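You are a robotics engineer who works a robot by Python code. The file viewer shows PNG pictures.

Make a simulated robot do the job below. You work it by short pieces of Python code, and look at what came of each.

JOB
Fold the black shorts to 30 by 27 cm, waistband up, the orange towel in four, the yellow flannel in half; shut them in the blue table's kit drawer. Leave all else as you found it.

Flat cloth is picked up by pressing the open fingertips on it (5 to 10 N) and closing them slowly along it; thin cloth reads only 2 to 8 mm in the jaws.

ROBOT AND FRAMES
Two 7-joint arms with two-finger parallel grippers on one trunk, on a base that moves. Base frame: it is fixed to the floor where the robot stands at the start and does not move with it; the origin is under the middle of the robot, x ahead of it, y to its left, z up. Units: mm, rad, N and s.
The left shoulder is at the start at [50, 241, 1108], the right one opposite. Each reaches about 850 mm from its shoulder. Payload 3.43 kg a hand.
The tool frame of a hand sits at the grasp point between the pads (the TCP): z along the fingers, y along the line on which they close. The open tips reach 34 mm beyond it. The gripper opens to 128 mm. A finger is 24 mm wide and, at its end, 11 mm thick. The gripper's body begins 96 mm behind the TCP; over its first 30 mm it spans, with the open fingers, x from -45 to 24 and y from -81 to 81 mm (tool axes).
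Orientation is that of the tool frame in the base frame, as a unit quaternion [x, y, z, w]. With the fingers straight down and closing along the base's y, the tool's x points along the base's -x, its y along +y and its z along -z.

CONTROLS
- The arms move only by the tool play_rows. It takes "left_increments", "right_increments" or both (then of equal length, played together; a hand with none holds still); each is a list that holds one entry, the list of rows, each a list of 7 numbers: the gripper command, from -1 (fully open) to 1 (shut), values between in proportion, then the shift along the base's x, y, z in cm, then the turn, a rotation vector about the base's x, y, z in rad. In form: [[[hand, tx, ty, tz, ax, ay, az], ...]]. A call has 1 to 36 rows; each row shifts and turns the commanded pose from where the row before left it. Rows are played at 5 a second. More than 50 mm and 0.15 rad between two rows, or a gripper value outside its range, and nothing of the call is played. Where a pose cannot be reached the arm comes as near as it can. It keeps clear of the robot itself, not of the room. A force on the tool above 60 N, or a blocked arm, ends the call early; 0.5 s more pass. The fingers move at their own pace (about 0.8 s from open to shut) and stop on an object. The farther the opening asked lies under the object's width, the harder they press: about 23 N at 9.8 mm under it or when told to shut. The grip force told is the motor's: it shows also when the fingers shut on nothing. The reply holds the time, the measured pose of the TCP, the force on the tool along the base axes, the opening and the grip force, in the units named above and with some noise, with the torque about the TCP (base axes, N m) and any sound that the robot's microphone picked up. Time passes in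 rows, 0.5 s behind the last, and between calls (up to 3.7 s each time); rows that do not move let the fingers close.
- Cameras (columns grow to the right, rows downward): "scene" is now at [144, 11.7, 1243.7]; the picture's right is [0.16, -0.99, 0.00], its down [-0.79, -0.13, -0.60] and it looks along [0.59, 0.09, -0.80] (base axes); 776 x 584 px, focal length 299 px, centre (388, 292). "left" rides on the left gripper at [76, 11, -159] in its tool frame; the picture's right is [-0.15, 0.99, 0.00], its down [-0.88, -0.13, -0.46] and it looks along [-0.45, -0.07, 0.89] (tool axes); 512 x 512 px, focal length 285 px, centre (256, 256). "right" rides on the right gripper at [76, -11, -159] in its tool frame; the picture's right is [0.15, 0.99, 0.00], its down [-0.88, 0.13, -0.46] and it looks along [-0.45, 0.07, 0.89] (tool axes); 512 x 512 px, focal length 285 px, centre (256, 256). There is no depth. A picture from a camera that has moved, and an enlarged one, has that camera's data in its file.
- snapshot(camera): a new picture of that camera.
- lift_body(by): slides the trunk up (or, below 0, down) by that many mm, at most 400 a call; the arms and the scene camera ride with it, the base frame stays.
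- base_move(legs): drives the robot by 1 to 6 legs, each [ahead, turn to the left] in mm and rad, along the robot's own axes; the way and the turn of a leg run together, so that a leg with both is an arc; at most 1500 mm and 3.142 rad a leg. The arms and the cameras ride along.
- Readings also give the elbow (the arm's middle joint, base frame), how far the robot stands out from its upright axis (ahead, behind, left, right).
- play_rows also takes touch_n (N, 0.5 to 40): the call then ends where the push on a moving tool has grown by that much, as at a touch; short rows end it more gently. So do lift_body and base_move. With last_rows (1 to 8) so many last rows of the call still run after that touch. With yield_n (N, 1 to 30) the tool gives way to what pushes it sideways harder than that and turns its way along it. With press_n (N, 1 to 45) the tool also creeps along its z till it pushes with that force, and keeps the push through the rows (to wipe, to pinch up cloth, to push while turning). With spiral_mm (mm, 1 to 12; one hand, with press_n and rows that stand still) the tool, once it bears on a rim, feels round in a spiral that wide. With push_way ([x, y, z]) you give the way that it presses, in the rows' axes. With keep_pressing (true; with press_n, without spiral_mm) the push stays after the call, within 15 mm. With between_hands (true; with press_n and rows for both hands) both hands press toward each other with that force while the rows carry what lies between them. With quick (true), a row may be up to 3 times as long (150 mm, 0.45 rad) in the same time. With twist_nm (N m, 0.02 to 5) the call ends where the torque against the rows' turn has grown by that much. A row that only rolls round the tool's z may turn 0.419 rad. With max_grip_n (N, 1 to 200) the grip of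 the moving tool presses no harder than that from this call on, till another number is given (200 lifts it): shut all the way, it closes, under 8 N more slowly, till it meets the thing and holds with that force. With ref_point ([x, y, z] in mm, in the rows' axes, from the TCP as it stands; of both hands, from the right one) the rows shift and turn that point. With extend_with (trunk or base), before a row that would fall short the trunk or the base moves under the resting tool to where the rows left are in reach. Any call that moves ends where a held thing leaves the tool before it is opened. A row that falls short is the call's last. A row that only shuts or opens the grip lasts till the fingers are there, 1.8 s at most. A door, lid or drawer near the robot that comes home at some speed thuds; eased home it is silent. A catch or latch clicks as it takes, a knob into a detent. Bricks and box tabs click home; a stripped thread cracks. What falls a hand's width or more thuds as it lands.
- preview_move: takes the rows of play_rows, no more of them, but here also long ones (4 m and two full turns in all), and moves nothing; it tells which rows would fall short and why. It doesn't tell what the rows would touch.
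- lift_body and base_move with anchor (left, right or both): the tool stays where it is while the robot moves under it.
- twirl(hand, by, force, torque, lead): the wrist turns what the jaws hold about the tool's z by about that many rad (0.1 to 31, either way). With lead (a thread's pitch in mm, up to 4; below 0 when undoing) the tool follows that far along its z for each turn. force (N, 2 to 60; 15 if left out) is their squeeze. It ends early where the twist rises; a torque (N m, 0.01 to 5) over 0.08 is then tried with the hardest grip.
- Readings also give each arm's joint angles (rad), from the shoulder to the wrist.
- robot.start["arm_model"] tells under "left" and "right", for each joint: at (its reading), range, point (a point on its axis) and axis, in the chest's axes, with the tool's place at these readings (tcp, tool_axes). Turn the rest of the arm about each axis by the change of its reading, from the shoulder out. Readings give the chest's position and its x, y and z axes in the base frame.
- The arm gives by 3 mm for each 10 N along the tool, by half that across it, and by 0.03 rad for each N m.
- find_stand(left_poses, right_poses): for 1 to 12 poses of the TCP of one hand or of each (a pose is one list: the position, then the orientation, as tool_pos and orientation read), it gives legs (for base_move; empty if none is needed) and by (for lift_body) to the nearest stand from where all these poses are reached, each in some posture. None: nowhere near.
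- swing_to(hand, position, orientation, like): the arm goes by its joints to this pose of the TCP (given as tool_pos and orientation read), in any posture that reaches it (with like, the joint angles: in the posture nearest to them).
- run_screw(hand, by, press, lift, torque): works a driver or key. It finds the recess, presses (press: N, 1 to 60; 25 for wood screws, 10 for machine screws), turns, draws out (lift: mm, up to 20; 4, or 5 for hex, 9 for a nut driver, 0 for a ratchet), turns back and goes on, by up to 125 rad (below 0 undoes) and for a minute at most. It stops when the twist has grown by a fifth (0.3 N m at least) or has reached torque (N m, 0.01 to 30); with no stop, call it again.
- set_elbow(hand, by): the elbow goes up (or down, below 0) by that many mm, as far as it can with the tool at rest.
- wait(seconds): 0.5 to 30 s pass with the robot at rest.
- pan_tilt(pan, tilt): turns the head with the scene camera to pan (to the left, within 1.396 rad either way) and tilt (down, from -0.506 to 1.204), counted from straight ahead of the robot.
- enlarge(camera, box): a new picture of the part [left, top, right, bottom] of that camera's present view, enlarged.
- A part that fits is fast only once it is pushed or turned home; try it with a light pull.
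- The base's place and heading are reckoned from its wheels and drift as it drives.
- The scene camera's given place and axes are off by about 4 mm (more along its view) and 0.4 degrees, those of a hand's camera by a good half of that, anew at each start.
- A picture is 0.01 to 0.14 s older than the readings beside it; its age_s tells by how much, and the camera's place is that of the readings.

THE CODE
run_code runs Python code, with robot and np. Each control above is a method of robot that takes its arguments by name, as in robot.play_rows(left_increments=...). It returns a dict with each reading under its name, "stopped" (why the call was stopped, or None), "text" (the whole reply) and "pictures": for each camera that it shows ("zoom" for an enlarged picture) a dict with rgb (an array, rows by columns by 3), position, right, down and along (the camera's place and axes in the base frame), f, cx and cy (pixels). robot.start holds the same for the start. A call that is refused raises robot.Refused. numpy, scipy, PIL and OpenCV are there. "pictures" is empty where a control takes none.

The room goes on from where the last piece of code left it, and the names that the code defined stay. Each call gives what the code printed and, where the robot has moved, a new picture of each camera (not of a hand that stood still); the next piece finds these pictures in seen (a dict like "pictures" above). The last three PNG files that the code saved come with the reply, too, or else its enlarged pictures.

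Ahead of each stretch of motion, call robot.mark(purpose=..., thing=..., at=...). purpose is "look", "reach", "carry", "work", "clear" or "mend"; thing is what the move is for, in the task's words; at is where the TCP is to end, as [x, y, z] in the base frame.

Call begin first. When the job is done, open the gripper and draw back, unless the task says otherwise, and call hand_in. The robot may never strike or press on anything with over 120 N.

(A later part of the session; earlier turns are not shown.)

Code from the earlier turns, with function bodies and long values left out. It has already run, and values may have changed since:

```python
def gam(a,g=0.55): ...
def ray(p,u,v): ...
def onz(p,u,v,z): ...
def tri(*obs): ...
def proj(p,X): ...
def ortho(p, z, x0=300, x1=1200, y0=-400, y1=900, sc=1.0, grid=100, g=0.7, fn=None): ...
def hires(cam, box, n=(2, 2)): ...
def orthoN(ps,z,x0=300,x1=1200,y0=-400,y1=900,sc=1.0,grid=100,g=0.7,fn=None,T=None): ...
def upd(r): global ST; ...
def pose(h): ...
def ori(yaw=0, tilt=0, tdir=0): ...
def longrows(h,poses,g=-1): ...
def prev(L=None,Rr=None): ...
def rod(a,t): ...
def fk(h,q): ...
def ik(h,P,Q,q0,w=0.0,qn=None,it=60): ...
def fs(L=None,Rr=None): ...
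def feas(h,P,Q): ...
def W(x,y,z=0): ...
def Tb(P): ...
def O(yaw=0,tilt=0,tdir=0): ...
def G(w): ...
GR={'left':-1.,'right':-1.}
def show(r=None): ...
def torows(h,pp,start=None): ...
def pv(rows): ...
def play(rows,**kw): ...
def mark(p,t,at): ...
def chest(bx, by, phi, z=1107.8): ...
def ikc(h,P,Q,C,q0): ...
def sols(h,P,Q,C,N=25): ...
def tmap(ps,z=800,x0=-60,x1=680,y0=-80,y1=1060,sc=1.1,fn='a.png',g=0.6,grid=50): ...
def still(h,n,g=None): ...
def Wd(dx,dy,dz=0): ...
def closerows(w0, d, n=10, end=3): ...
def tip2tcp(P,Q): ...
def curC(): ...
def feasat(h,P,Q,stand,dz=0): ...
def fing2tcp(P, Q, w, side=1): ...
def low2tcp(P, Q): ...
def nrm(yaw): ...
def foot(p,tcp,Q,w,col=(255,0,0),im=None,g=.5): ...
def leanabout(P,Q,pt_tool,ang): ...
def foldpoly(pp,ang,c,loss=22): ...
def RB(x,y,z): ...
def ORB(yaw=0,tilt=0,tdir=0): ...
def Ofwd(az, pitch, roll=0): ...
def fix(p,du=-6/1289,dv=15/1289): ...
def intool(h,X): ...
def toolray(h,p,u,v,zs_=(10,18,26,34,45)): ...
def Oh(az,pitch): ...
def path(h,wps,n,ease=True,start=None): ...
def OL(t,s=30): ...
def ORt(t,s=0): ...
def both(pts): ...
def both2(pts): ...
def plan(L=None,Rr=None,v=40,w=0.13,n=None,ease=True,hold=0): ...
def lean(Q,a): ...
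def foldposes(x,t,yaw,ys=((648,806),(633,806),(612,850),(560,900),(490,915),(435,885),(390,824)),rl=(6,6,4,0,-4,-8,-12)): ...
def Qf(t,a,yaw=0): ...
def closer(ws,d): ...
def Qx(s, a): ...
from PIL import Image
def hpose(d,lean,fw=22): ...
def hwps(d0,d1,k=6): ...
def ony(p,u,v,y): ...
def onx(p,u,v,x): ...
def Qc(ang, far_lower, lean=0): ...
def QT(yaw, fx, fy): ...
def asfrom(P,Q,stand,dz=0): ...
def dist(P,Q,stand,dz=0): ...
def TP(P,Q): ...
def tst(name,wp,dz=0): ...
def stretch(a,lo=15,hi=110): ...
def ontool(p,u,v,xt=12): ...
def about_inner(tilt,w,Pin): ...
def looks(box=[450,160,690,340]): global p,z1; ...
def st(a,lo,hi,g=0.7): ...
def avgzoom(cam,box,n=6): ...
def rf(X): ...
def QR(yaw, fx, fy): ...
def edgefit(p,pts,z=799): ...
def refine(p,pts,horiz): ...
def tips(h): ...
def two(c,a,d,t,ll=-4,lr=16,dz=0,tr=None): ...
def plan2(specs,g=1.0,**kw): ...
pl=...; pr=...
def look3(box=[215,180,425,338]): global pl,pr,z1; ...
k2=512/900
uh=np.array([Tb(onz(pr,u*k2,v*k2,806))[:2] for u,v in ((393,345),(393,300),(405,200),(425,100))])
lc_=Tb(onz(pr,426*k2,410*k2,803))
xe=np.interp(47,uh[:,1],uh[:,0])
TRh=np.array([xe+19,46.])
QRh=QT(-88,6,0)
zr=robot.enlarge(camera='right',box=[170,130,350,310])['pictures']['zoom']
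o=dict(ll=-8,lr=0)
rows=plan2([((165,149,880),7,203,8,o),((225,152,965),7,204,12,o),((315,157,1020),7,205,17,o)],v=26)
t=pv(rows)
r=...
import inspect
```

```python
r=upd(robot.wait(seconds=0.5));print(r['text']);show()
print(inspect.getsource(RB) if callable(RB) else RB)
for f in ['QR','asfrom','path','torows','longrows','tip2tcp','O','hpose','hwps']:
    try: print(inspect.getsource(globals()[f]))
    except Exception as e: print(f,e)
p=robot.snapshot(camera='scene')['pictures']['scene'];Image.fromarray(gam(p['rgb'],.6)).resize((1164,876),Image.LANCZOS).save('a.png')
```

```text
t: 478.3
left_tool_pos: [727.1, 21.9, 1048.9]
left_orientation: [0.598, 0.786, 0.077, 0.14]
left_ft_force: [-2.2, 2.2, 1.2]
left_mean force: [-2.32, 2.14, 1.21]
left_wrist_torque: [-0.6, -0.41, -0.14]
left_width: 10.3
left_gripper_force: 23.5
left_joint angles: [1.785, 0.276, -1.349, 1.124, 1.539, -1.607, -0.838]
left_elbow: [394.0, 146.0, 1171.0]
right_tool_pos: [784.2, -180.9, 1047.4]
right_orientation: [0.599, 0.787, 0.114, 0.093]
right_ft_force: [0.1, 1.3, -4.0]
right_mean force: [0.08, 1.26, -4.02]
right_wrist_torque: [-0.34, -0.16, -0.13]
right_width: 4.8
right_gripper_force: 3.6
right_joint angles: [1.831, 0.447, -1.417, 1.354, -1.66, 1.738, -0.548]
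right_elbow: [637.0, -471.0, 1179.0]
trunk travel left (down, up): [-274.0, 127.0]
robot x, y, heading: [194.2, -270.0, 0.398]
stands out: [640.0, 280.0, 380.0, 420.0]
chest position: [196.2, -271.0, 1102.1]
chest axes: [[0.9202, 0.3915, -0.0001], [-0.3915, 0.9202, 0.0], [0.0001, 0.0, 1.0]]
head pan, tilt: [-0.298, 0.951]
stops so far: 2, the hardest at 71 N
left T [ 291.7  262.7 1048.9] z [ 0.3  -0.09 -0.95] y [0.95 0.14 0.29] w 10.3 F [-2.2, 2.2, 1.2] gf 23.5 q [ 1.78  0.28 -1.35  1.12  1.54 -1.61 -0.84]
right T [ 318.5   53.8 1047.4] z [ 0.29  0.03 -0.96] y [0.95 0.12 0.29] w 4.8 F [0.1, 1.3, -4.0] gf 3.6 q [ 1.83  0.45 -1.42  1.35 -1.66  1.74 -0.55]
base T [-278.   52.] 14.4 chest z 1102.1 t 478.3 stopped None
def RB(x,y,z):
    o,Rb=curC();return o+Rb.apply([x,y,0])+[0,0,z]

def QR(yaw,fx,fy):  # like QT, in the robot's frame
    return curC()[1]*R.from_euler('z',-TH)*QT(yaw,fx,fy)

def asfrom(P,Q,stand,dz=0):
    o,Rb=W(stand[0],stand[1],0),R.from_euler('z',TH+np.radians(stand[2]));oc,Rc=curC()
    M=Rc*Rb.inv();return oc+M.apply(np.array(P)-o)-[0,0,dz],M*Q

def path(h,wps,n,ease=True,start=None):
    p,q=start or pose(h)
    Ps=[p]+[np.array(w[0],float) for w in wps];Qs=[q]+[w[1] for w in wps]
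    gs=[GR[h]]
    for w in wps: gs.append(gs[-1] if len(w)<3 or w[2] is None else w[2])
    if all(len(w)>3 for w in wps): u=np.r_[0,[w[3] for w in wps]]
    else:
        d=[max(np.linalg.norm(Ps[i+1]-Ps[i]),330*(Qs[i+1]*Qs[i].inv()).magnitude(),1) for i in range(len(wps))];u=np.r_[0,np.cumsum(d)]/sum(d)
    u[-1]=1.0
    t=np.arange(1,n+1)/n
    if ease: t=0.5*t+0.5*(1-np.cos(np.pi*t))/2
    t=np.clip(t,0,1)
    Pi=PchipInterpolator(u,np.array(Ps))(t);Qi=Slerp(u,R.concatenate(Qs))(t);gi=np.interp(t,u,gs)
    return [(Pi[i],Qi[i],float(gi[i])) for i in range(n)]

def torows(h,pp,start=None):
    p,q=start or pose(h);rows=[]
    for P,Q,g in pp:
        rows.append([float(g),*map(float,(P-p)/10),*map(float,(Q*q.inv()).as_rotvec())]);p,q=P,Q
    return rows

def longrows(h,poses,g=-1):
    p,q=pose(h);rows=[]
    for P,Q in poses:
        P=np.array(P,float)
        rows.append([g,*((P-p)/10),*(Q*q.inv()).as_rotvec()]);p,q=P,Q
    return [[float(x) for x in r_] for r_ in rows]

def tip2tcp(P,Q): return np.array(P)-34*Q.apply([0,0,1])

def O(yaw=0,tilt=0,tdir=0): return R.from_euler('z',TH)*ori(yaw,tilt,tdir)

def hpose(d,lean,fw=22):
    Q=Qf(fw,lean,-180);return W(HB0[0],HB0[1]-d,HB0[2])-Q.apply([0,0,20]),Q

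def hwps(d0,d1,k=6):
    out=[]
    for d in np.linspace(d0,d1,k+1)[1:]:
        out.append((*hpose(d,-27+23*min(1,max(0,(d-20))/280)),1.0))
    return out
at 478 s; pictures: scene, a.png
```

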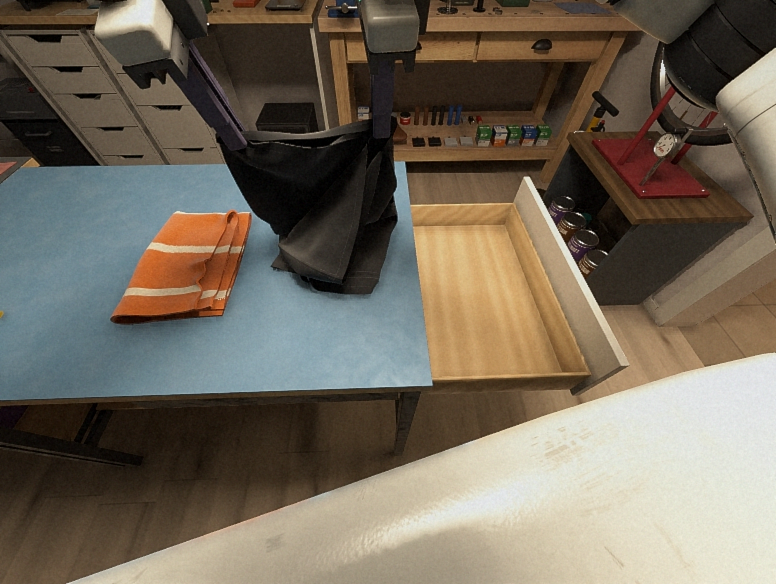

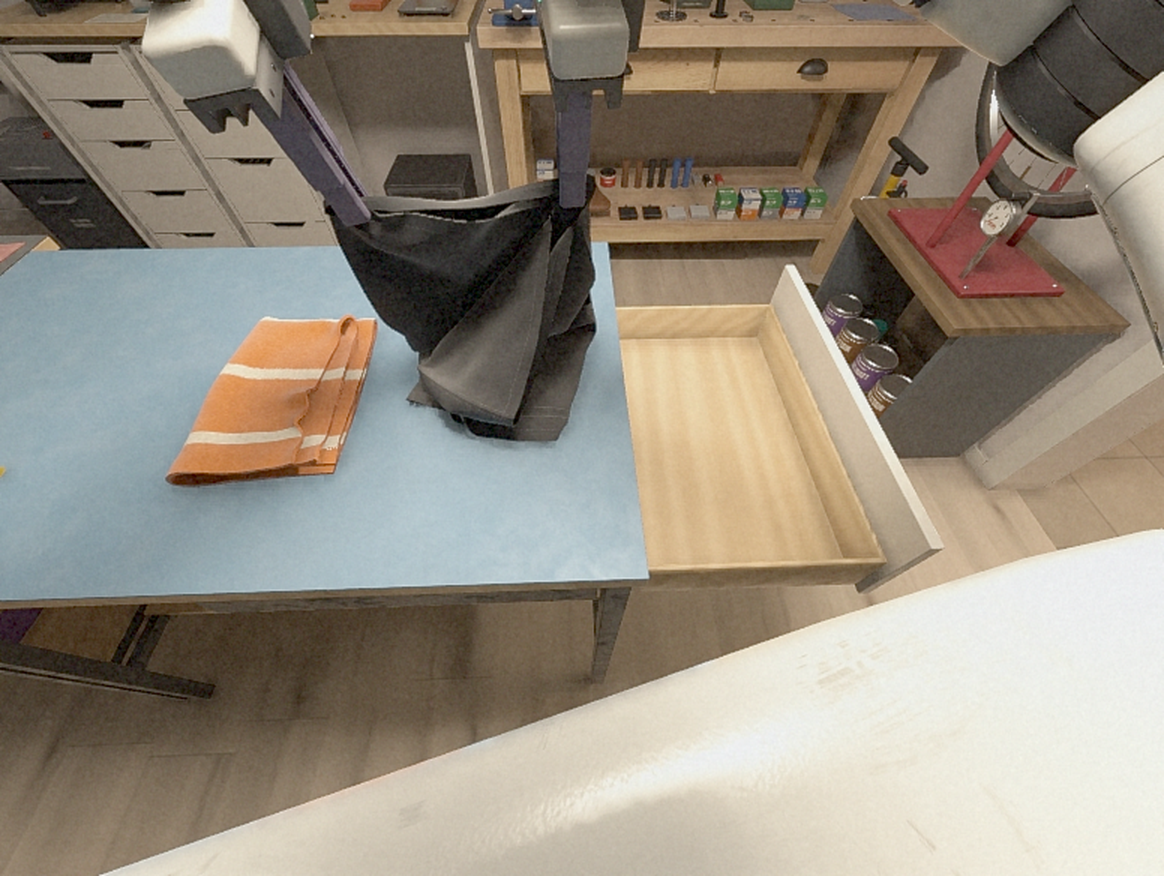

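```python
def chk(spec,stand,dz=0,name=''):
    L,Rr=spec
    l=asfrom(*L,stand,dz);r_=asfrom(*Rr,stand,dz)
    t=prev(L=[l],Rr=[r_])['text'];print(name,'->',t[:420].replace('\n',' | '))
S0=(-278,52,14.4);SB=(-490,37,4);S1=(-268,53,4)
for t in(35,50,62):
    chk(two((250,157,1268),7,205,t,ll=-8,lr=10),S0,125,f'high t{t}')
for t in(35,50,62):
    chk(two((-25,150,1268),2,205,t,ll=-4,lr=20),SB,125,f'back t{t}')
chk(two((-25,150,1100),2,205,30,ll=-4,lr=20),SB,-10,'low')
for t in (30,40):
    chk(two((490,165,812),0,205,t,ll=0,lr=16),S1,-10,f'end t{t}')
chk(two((50,135,802),0,165,0,ll=-4,lr=16),S1,-10,'waist')
chk(two((50,135,802),0,165,-10,ll=-4,lr=16),S1,-10,'waist-10')
```

```text
high t35 -> every row is in reach
high t50 -> every row is in reach
high t62 -> every row is in reach
back t35 -> every row is in reach
back t50 -> every row is in reach
back t62 -> every row is in reach
low -> every row is in reach
end t30 -> every row is in reach
end t40 -> every row is in reach
waist -> every row is in reach
waist-10 -> every row is in reach
at 478 s; pictures: scene
```

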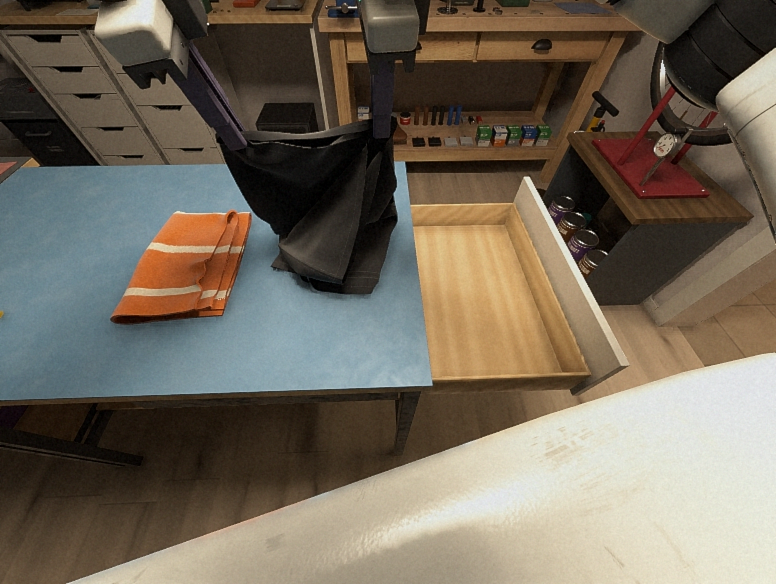

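```python
for S in [(-278,52,4),(-350,47,4)]:
  for t in(0,15,30):
    chk(two((-15,130,1268),2,205,t,ll=-15,lr=25),S,125,f'{S} t{t}')
```

```text
(-278, 52, 4) t0 -> every row is in reach
(-278, 52, 4) t15 -> right hand would fall short: row 1 (row 1: the arm would meet the robot's body; short by 45.0 mm and 0.052 rad; the last pose is in reach with the trunk moved by 100.0 mm; with extend_with the robot looks for a place from which the rows are in reach)
(-278, 52, 4) t30 -> right hand would fall short: row 1 (row 1: the arm would meet the robot's body; short by 81.0 mm and 0.105 rad; no clear posture reaches the last pose from here; it does with the base -100.0 mm ahead and 0.0 to the left; it does with the tool turned by [0.227, 0.052, 0.122] rad about the base axes; with extend_with the robot looks for a place from which the rows are in reach)
(-350, 47, 4) t0 -> every row is in reach
(-350, 47, 4) t15 -> every row is in reach
(-350, 47, 4) t30 -> right hand would fall short: row 1 (row 1: the arm would meet the robot's body; short by 17.0 mm and 0.035 rad; the last pose is in reach with the trunk moved by 50.0 mm; with extend_with the robot looks for a place from which the rows are in reach)
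at 478 s; pictures: scene
```

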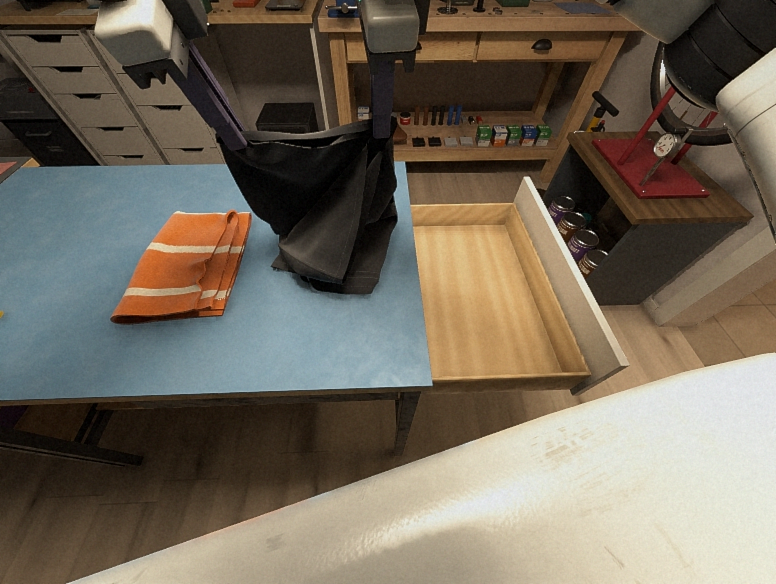

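```python
mark('mend','black shorts',W(200,160,1300))
r=upd(robot.lift_body(by=122));show(r)
rows=plan2([((270,160,1220),9,208,15,dict(ll=-10,lr=8)),((190,165,1275),11,210,12,dict(ll=-12,lr=14))],v=35)
t=pv(rows)
if 'every row' in t:
    r=play(rows);show(r)
look3([130,20,530,420])
```

```text
left T [ 292.5  262.9 1169.4] z [ 0.3  -0.09 -0.95] y [0.95 0.14 0.29] w 10.3 F [0.9, 2.0, 1.8] gf 23.3 q [ 1.8   0.28 -1.38  1.12  1.57 -1.59 -0.84]
right T [ 318.6   53.5 1168.8] z [ 0.29  0.03 -0.96] y [0.95 0.12 0.29] w 4.8 F [-3.6, -1.2, -5.1] gf 4.1 q [ 1.84  0.45 -1.44  1.36 -1.64  1.73 -0.55]
base T [-278.   52.] 14.4 chest z 1223.6 t 480.4 stopped None
  > stops so far: 2, the hardest at 71 N
preview 7 rows: every row is in reach
left T [ 161.3  273.4 1309. ] z [ 0.24 -0.16 -0.96] y [0.96 0.21 0.2 ] w 10.6 F [-1.3, -0.2, 1.4] gf 22.9 q [ 2.1   0.48 -1.33  1.35  1.93 -1.83 -0.6 ]
right T [ 204.3   53.1 1307.9] z [ 0.16  0.27 -0.95] y [0.97 0.16 0.21] w 4.6 F [1.6, 1.2, -4.5] gf 3.7 q [ 2.11  0.56 -1.32  1.46 -1.2   1.81 -0.44]
base T [-278.   52.] 14.3 chest z 1224.6 t 482.5 stopped None
  > left joints allow a turn about the tool's z of: [2.443, -4.014]
  > right joints allow a turn about the tool's z of: [4.014, -2.618]
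  > stops so far: 2, the hardest at 71 N
at 484 s; pictures: scene, right, left, a.png, b.png
```

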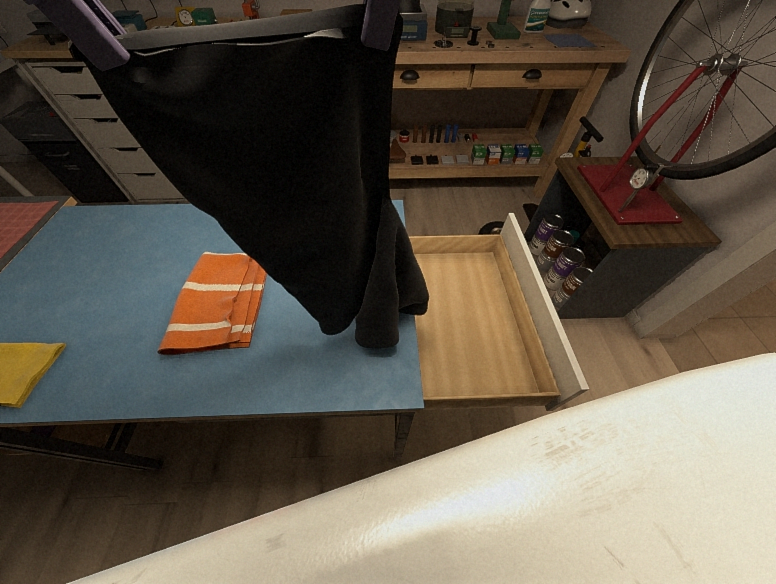

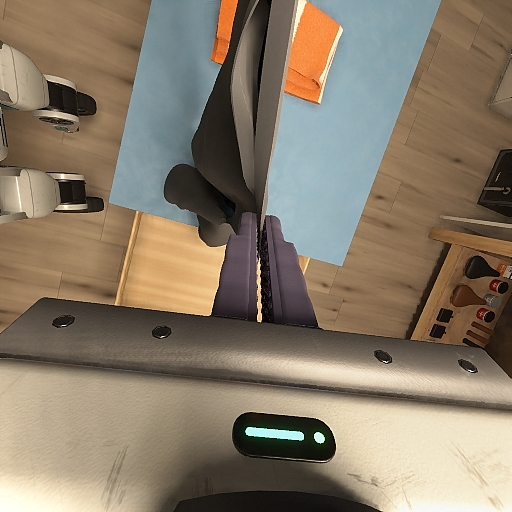

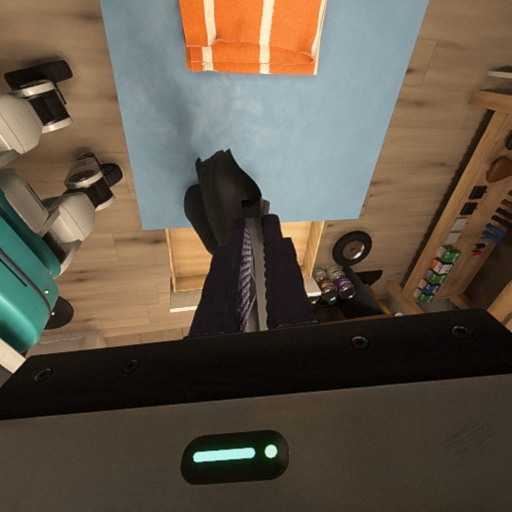

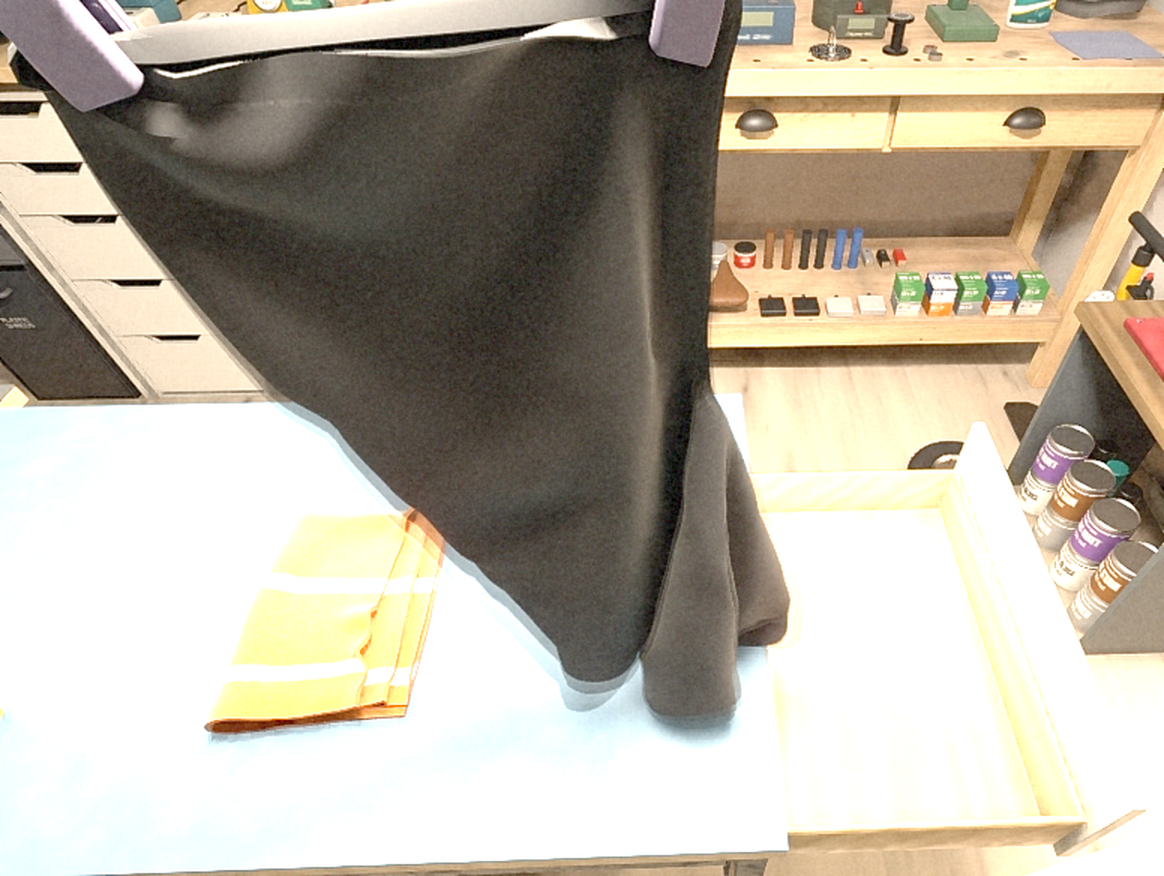

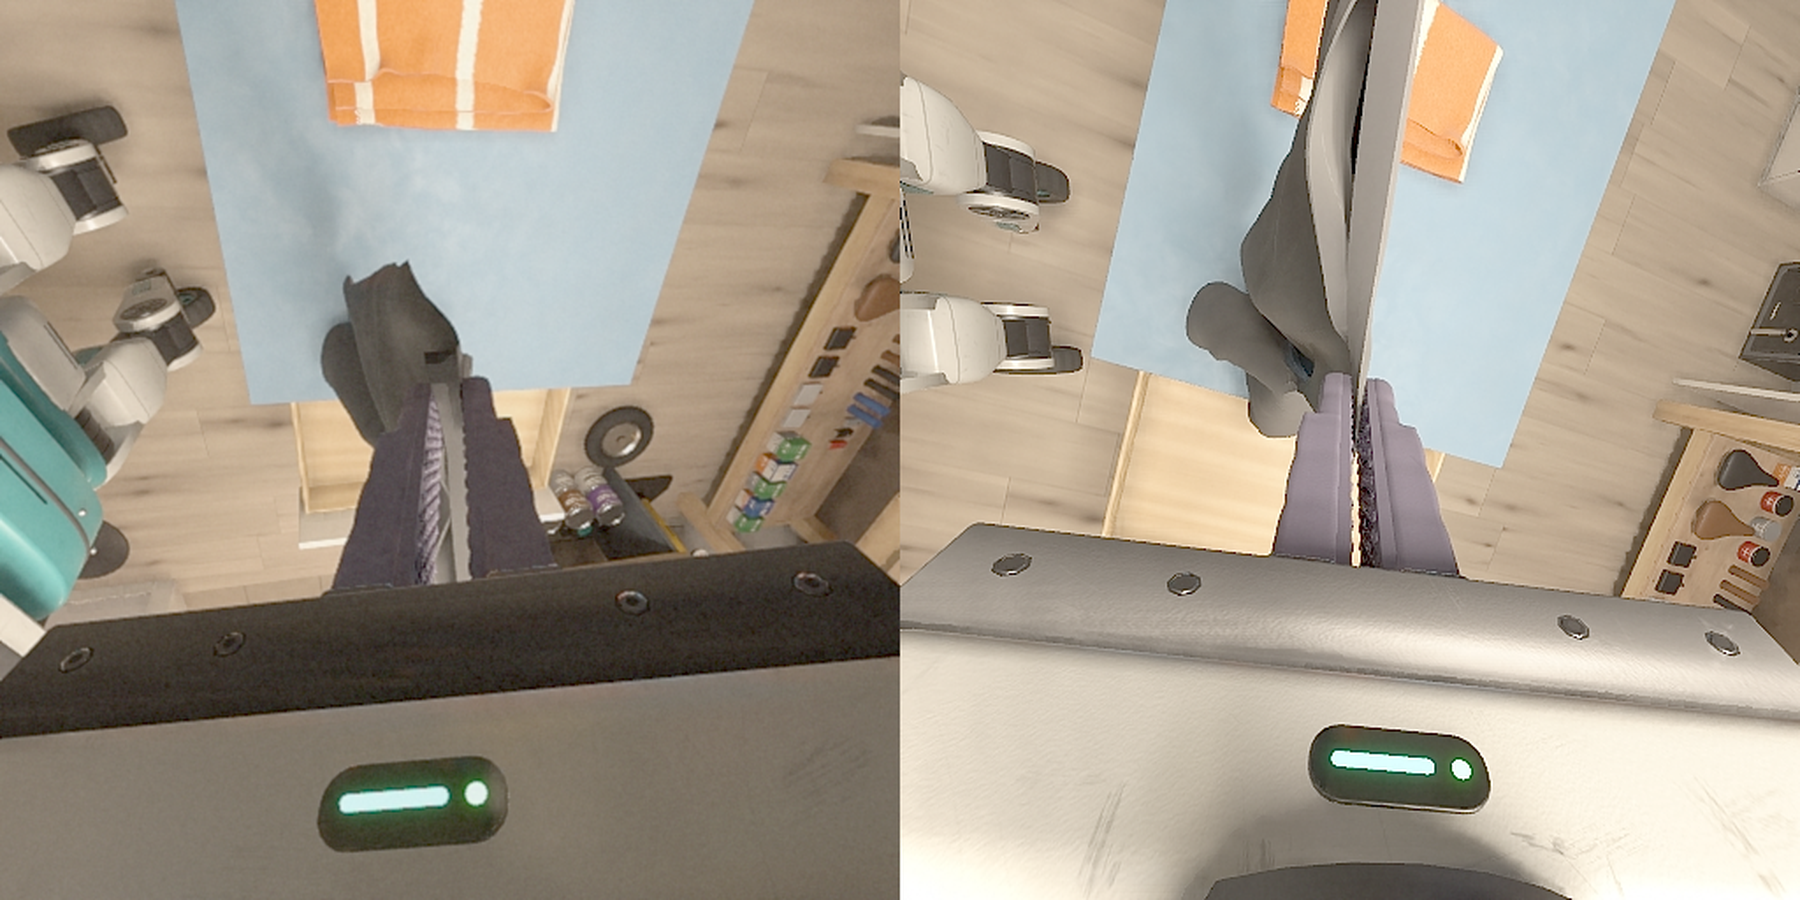

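```python
mark('mend','black shorts',W(-20,135,1200))
rows=plan2([((80,145,1275),10,210,5,dict(ll=-14,lr=20)),((-18,130,1272),10,210,-3,dict(ll=-15,lr=24))],v=35)
t=pv(rows)
S0=(-278,52,14.3)
for c,tt,dz in[((-18,130,1150),-3,-120),((120,150,1090),8,-120),((300,175,940),25,-120),((485,200,812),45,-120),((485,200,812),45,-200),((470,200,812),40,-120)]:
    chk(two(c,9,210,tt,ll=-6,lr=18),S0,dz,str(c))
if 'every row' in t:
    r=play(rows);show(r)
look3([100,100,600,584])
```

```text
preview 8 rows: every row is in reach
(-18, 130, 1150) -> every row is in reach
(120, 150, 1090) -> every row is in reach
(300, 175, 940) -> every row is in reach
(485, 200, 812) -> every row is in reach
(485, 200, 812) -> every row is in reach
(470, 200, 812) -> every row is in reach
left T [ -36.8  242.6 1304.7] z [-0.   -0.26 -0.96] y [ 0.99  0.17 -0.05] w 10.6 F [1.3, -0.5, 2.8] gf 22.8 q [ 2.22  0.74 -1.26  1.85  2.45 -1.83 -0.21]
right T [   3.5   13.3 1303.4] z [-0.11  0.39 -0.91] y [ 0.98  0.18 -0.04] w 4.6 F [0.6, 1.8, -2.8] gf 3.9 q [ 2.13  0.81 -1.11  1.99 -0.72  1.69  0.04]
base T [-278.   52.] 14.4 chest z 1224.1 t 486.3 stopped None
  > left joints allow a turn about the tool's z of: [2.967, -3.665]
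  > right joints allow a turn about the tool's z of: [3.491, -3.316]
  > stops so far: 2, the hardest at 71 N
at 487 s; pictures: scene, right, left, a.png, b.png
```

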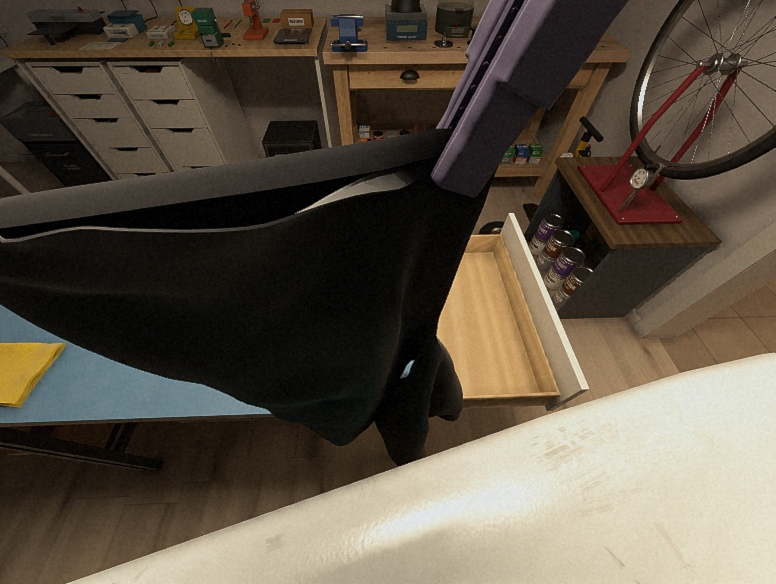

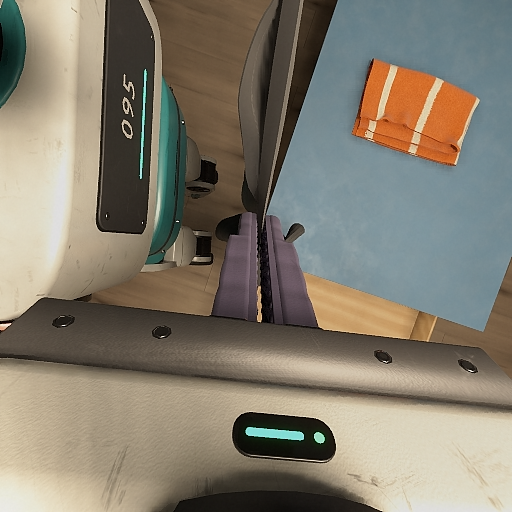

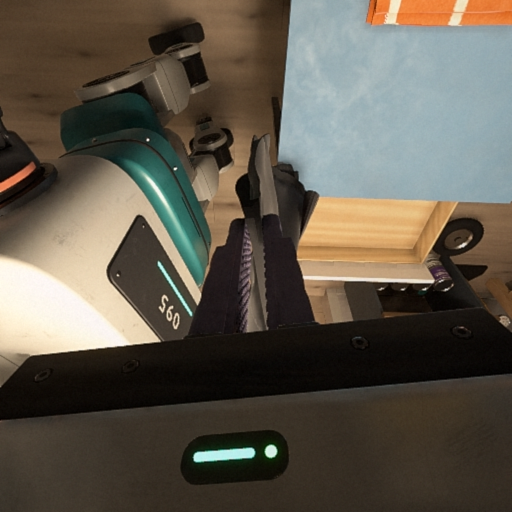

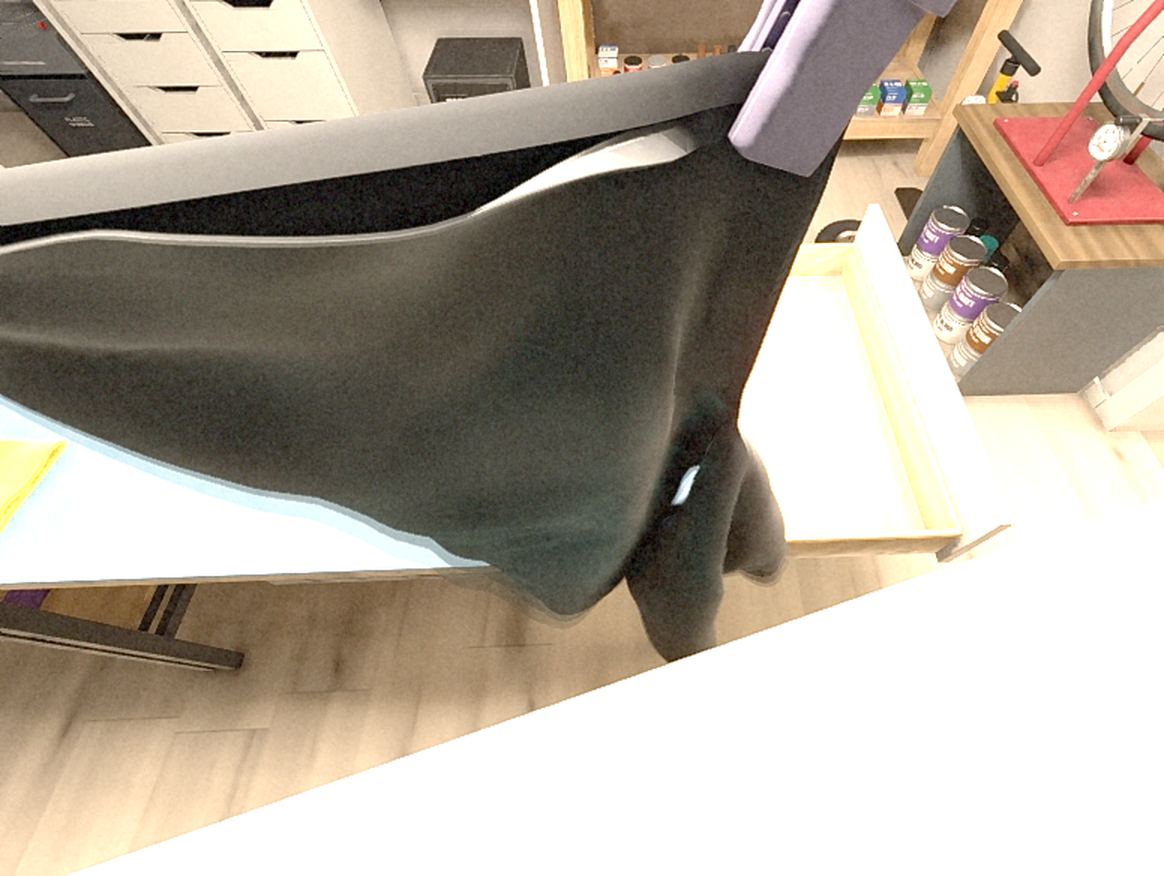

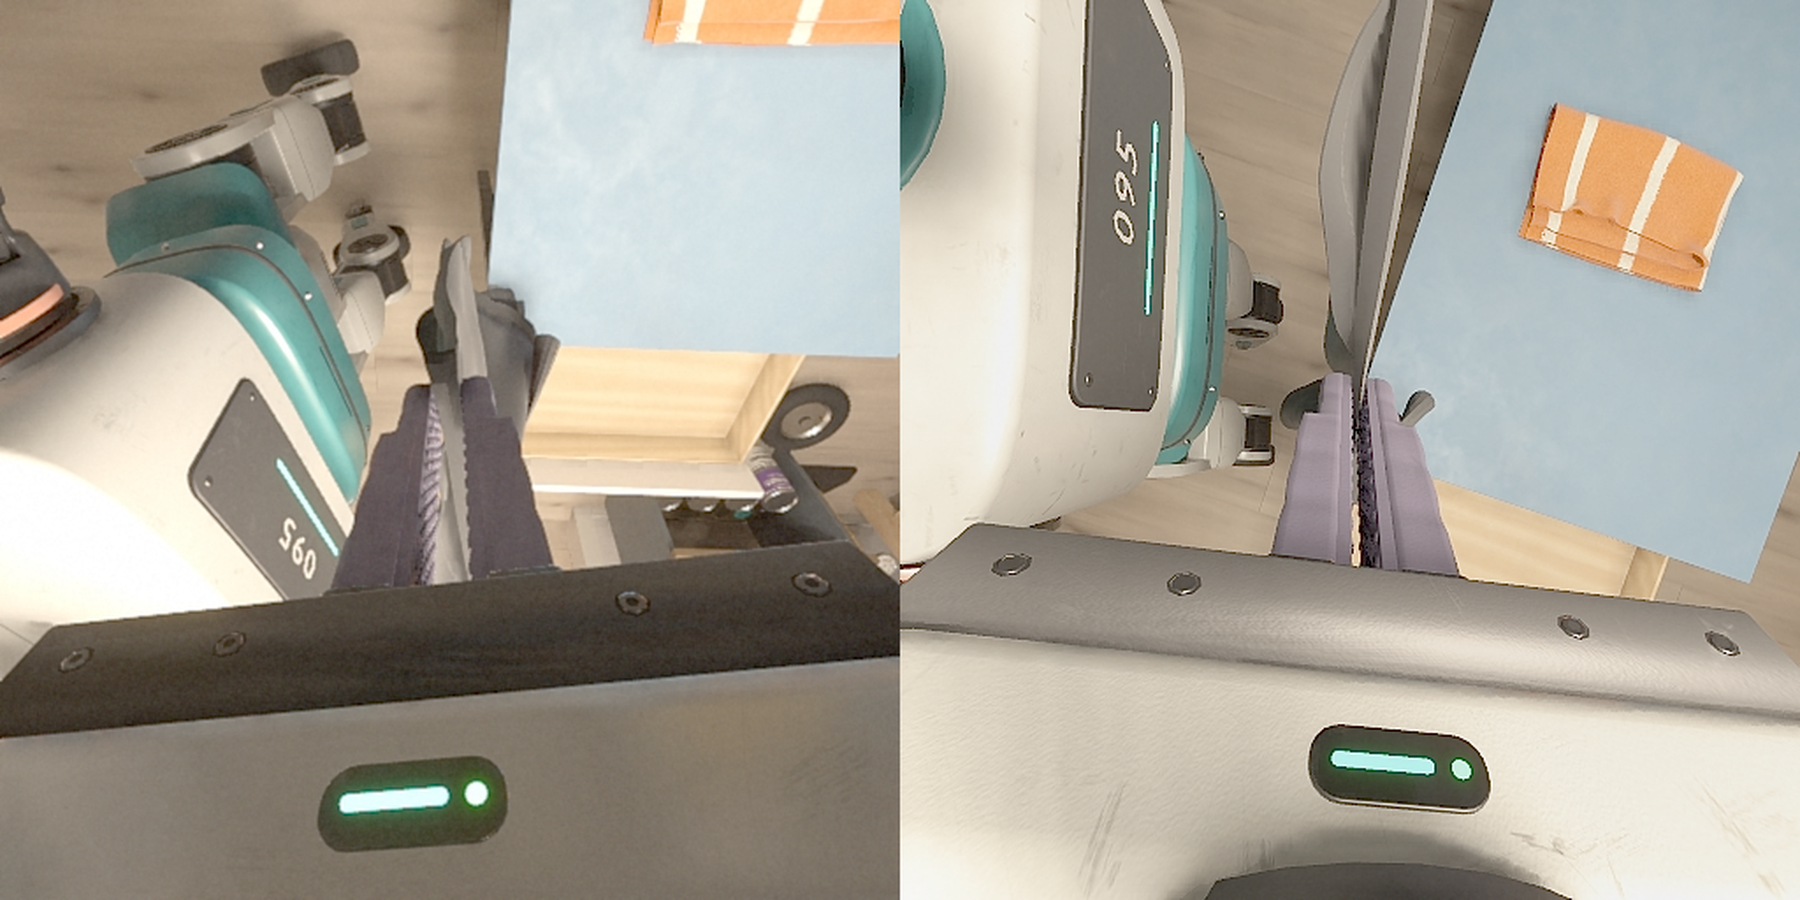

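```python
zl=avgzoom('left',[210,120,350,260],4);zs=avgzoom('scene',[320,320,480,480],4)
a=Image.fromarray(st(zl['rgb'],0,100,0.55)).resize((800,800),Image.LANCZOS);b=Image.fromarray(st(zs['rgb'],0,75,0.5)).resize((800,800),Image.LANCZOS)
Image.fromarray(np.hstack([np.array(a),np.array(b)])).save('a.png')
for uv in[(318,196),(290,165),(236,185)]: print(uv,[Tb(onz(pl,*uv,z)).round() for z in(800,850,900)])
print(Tb(tri((pl,318,196),(pr,301,226))[0]),tri((pl,318,196),(pr,301,226))[1])
print(Tb(tri((pl,238,190),(pr,218,232))[0]),tri((pl,238,190),(pr,218,232))[1])
```

```text
(318, 196) [array([121., -11., 800.]), array([109.,  18., 850.]), array([ 97.,  47., 900.])]
(290, 165) [array([ 42.,  70., 800.]), array([ 36.,  92., 850.]), array([ 29., 115., 900.])]
(236, 185) [array([-86.,  14., 800.]), array([-82.,  41., 850.]), array([-79.,  68., 900.])]
[ 81.5673677   74.89526705 947.7       ] [np.float64(3.1), np.float64(3.1)]
[-79.68268506  14.05761027 824.6       ] [np.float64(0.0), np.float64(0.0)]
at 491 s; pictures: a.png
```

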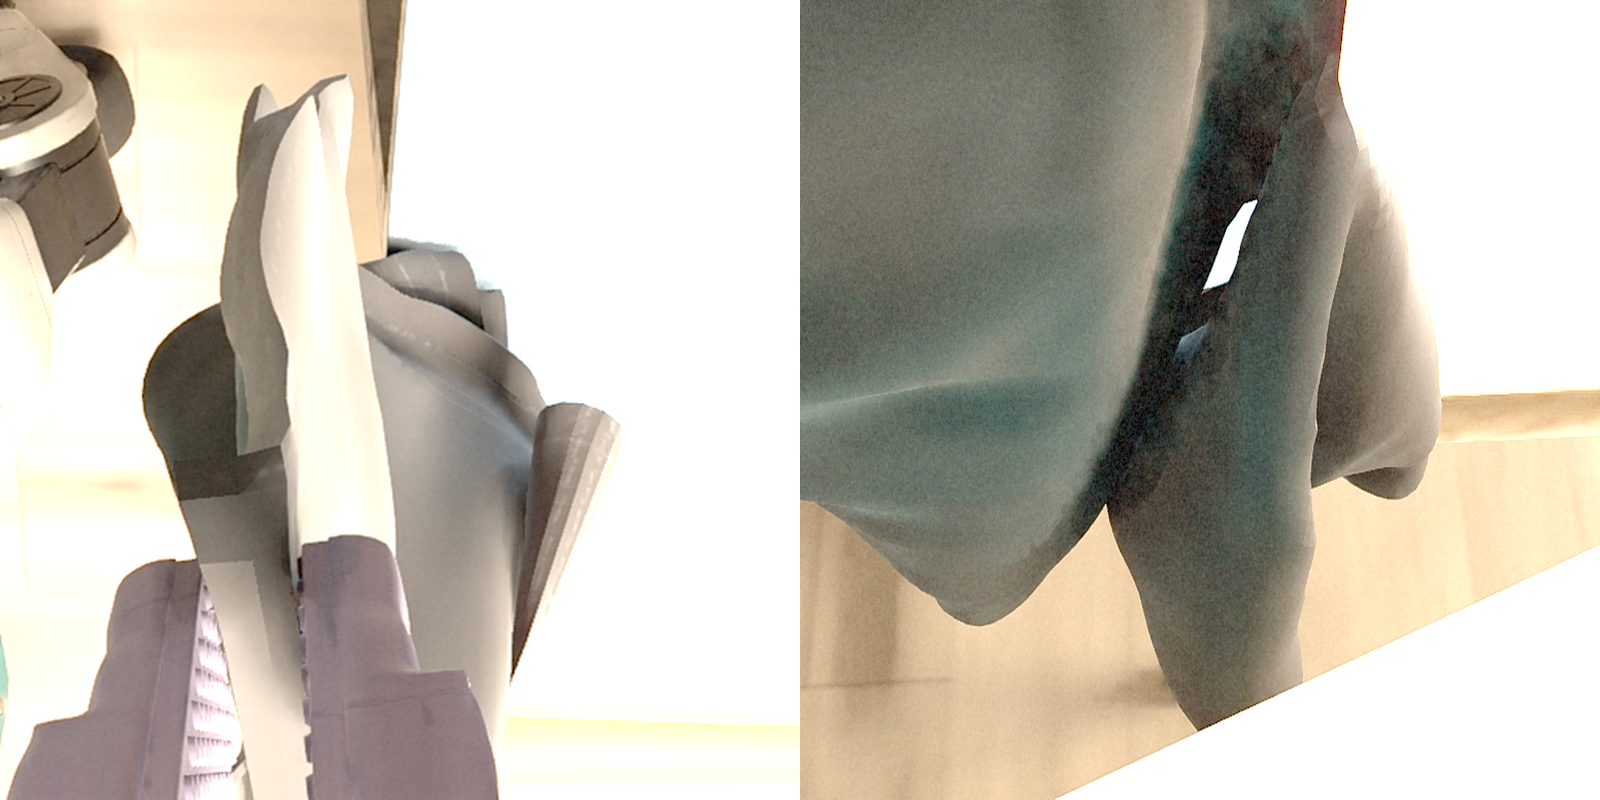

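```python
mark('mend','black shorts',W(60,210,1170))
rows=plan2([((-12,175,1240),9,210,-3,dict(ll=-10,lr=26)),((0,212,1195),8,210,-2,dict(ll=-6,lr=28)),((70,214,1125),8,210,6,dict(ll=-6,lr=24))],v=28)
t=pv(rows)
if 'every row' in t:
    r=play(rows);show(r)
look3([130,150,530,520])
```

```text
preview 11 rows: every row is in reach
left T [  51.8  320.9 1158.3] z [ 0.12 -0.08 -0.99] y [0.98 0.14 0.11] w 10.6 F [0.8, 0.3, -0.5] gf 22.8 q [ 1.93  0.88 -1.41  2.03  1.93 -1.71 -0.48]
right T [  84.3   95.8 1155.6] z [ 0.03  0.41 -0.91] y [0.99 0.12 0.09] w 4.6 F [-0.8, 0.3, -3.0] gf 3.4 q [ 1.91  0.72 -1.41  2.13 -1.24  1.33  0.02]
base T [-278.   52.] 14.4 chest z 1224.1 t 493.6 stopped None
  > left joints allow a turn about the tool's z of: [2.618, -3.84]
  > right joints allow a turn about the tool's z of: [3.84, -2.967]
  > stops so far: 2, the hardest at 71 N
at 495 s; pictures: scene, right, left, a.png, b.png
```

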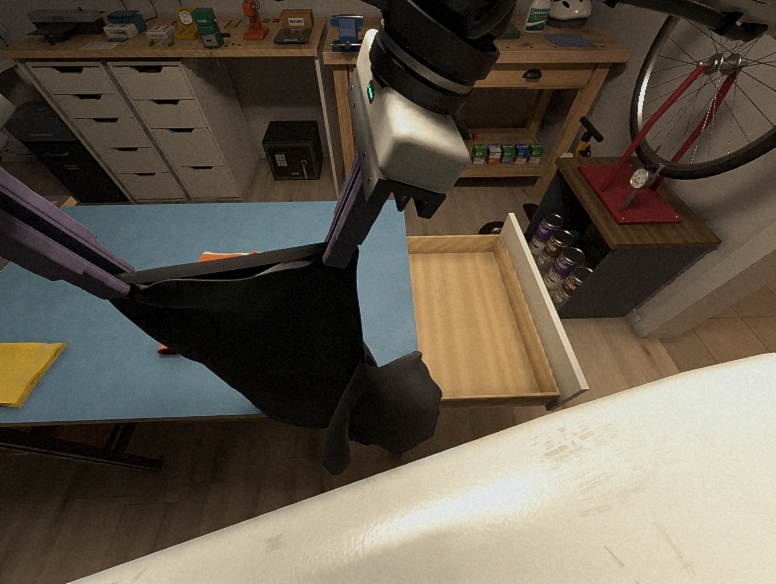

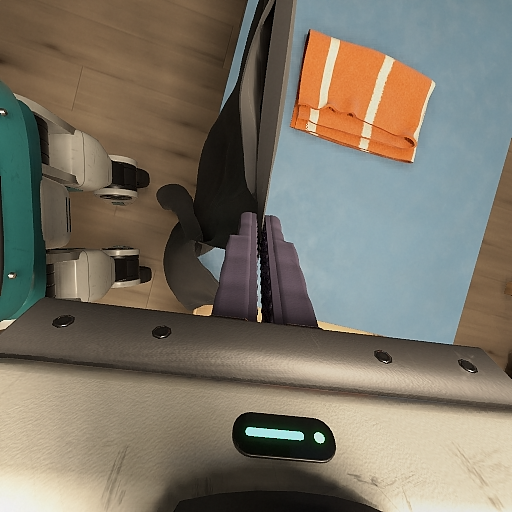

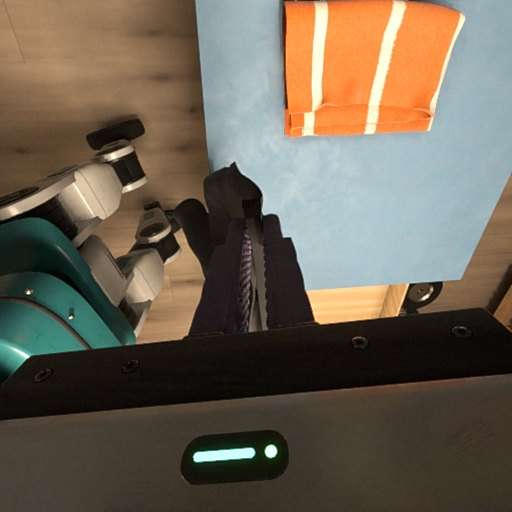

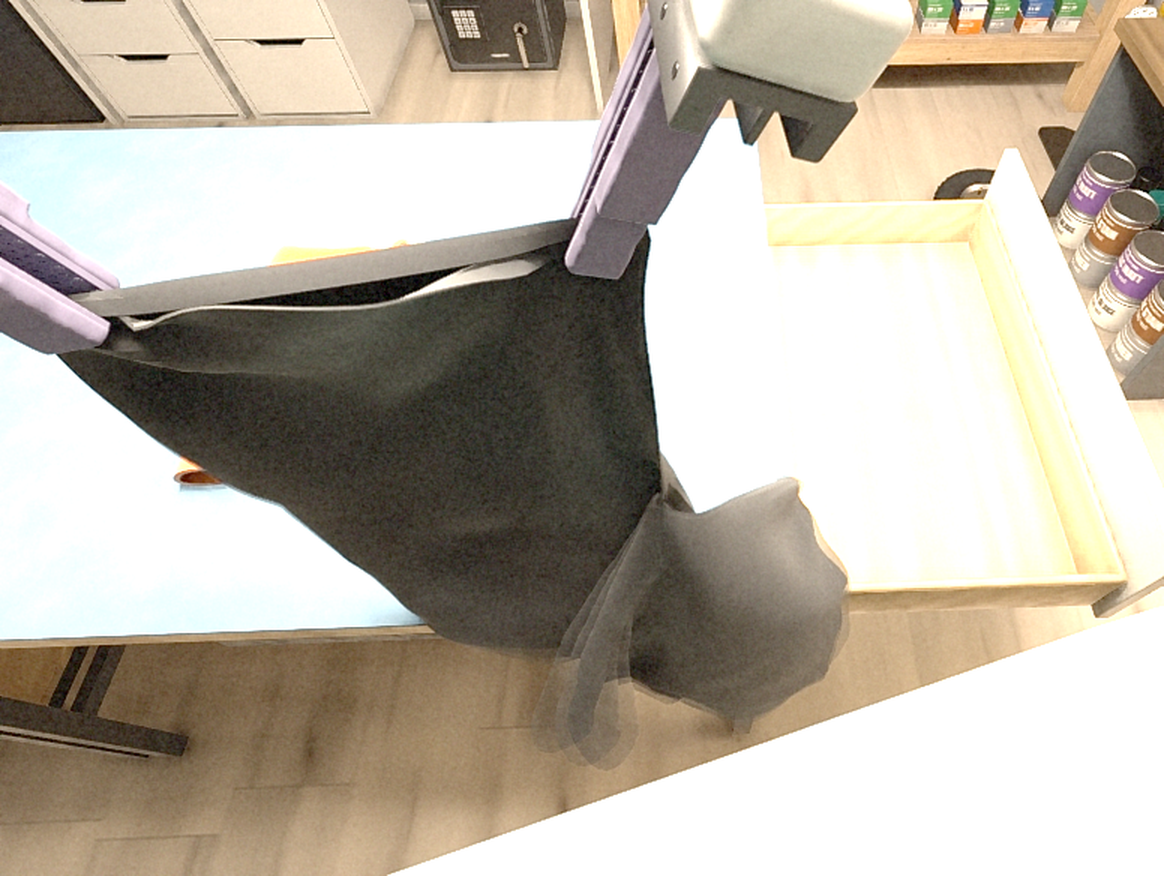

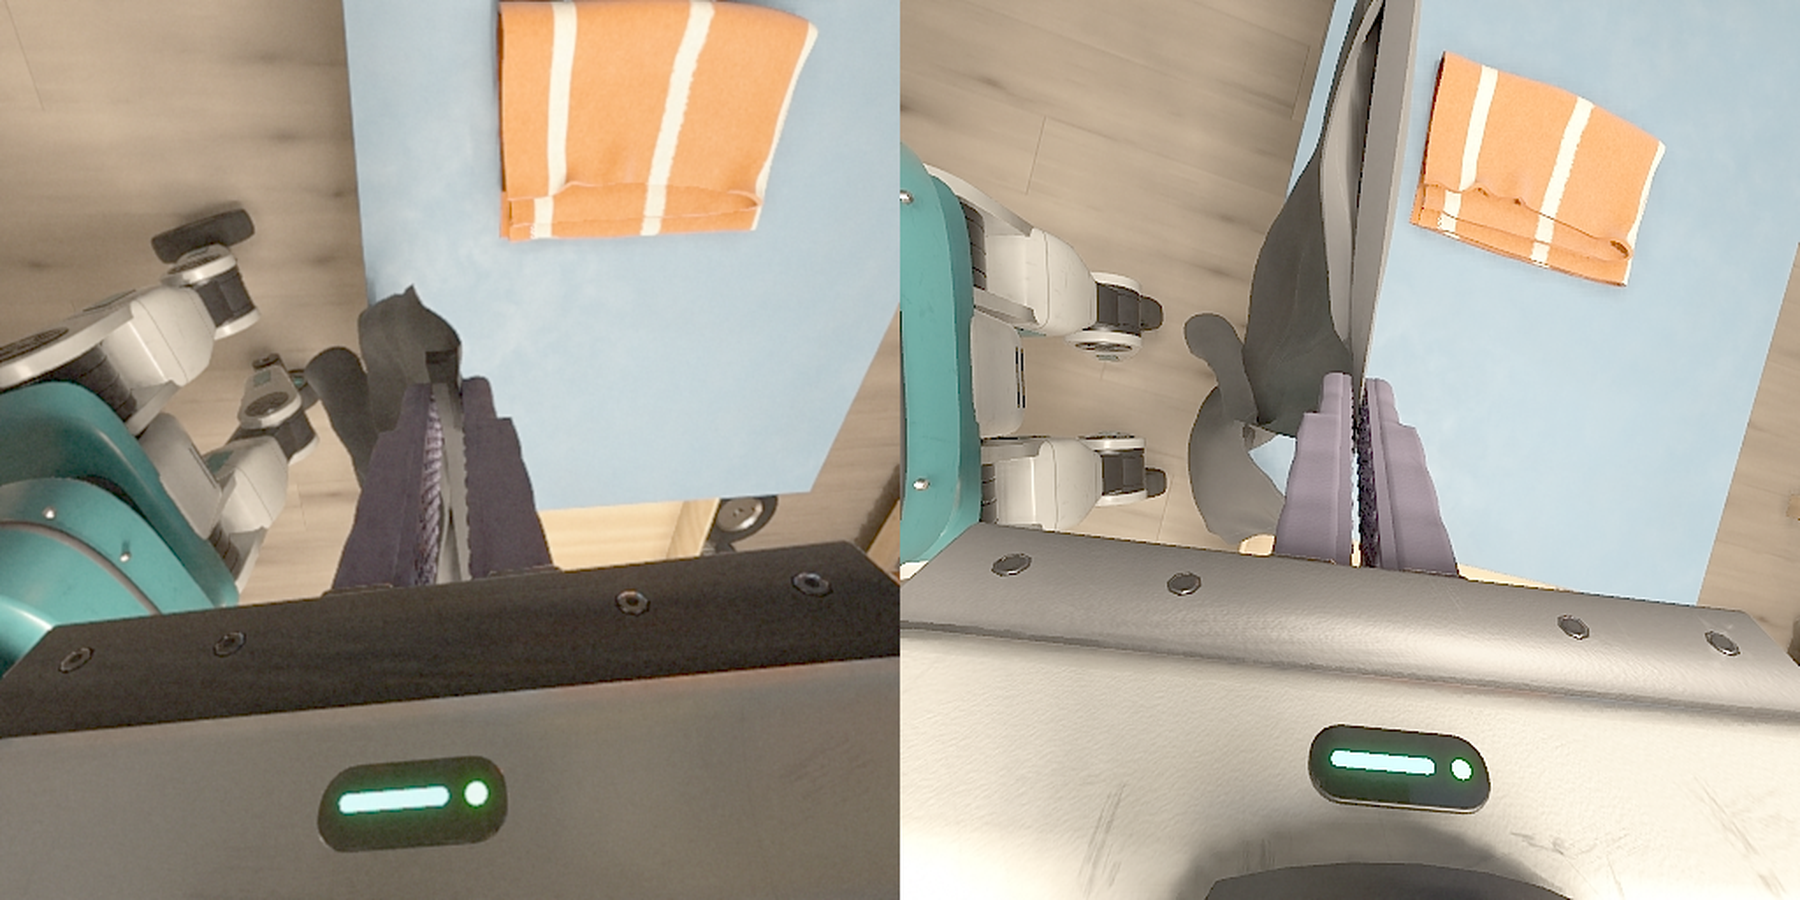

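```python
mark('mend','black shorts',W(300,215,990))
rows=plan2([((180,216,1050),8,210,16,dict(ll=-4,lr=22)),((310,214,965),8,210,27,dict(ll=-2,lr=20))],v=26)
t=pv(rows)
if 'every row' in t:
    r=play(rows);show(r)
look3([130,150,530,520])
```

```text
preview 14 rows: every row is in reach
left T [280.5 317.1 995.2] z [ 0.45  0.02 -0.89] y [0.89 0.13 0.45] w 10.3 F [-1.9, 1.0, 2.0] gf 23.0 q [ 1.59  0.53 -1.65  1.55  1.24 -1.19 -0.6 ]
right T [310.4  97.7 994. ] z [ 0.38  0.37 -0.85] y [0.9  0.06 0.43] w 4.8 F [-0.1, 0.8, -4.2] gf 4.3 q [ 1.59  0.66 -1.69  1.71 -1.89  1.   -0.29]
base T [-278.   52.] 14.4 chest z 1223.1 t 498.2 stopped None
  > left joints allow a turn about the tool's z of: [2.443, -4.538]
  > right joints allow a turn about the tool's z of: [4.014, -2.793]
  > stops so far: 2, the hardest at 71 N
at 499 s; pictures: scene, right, left, a.png, b.png
```

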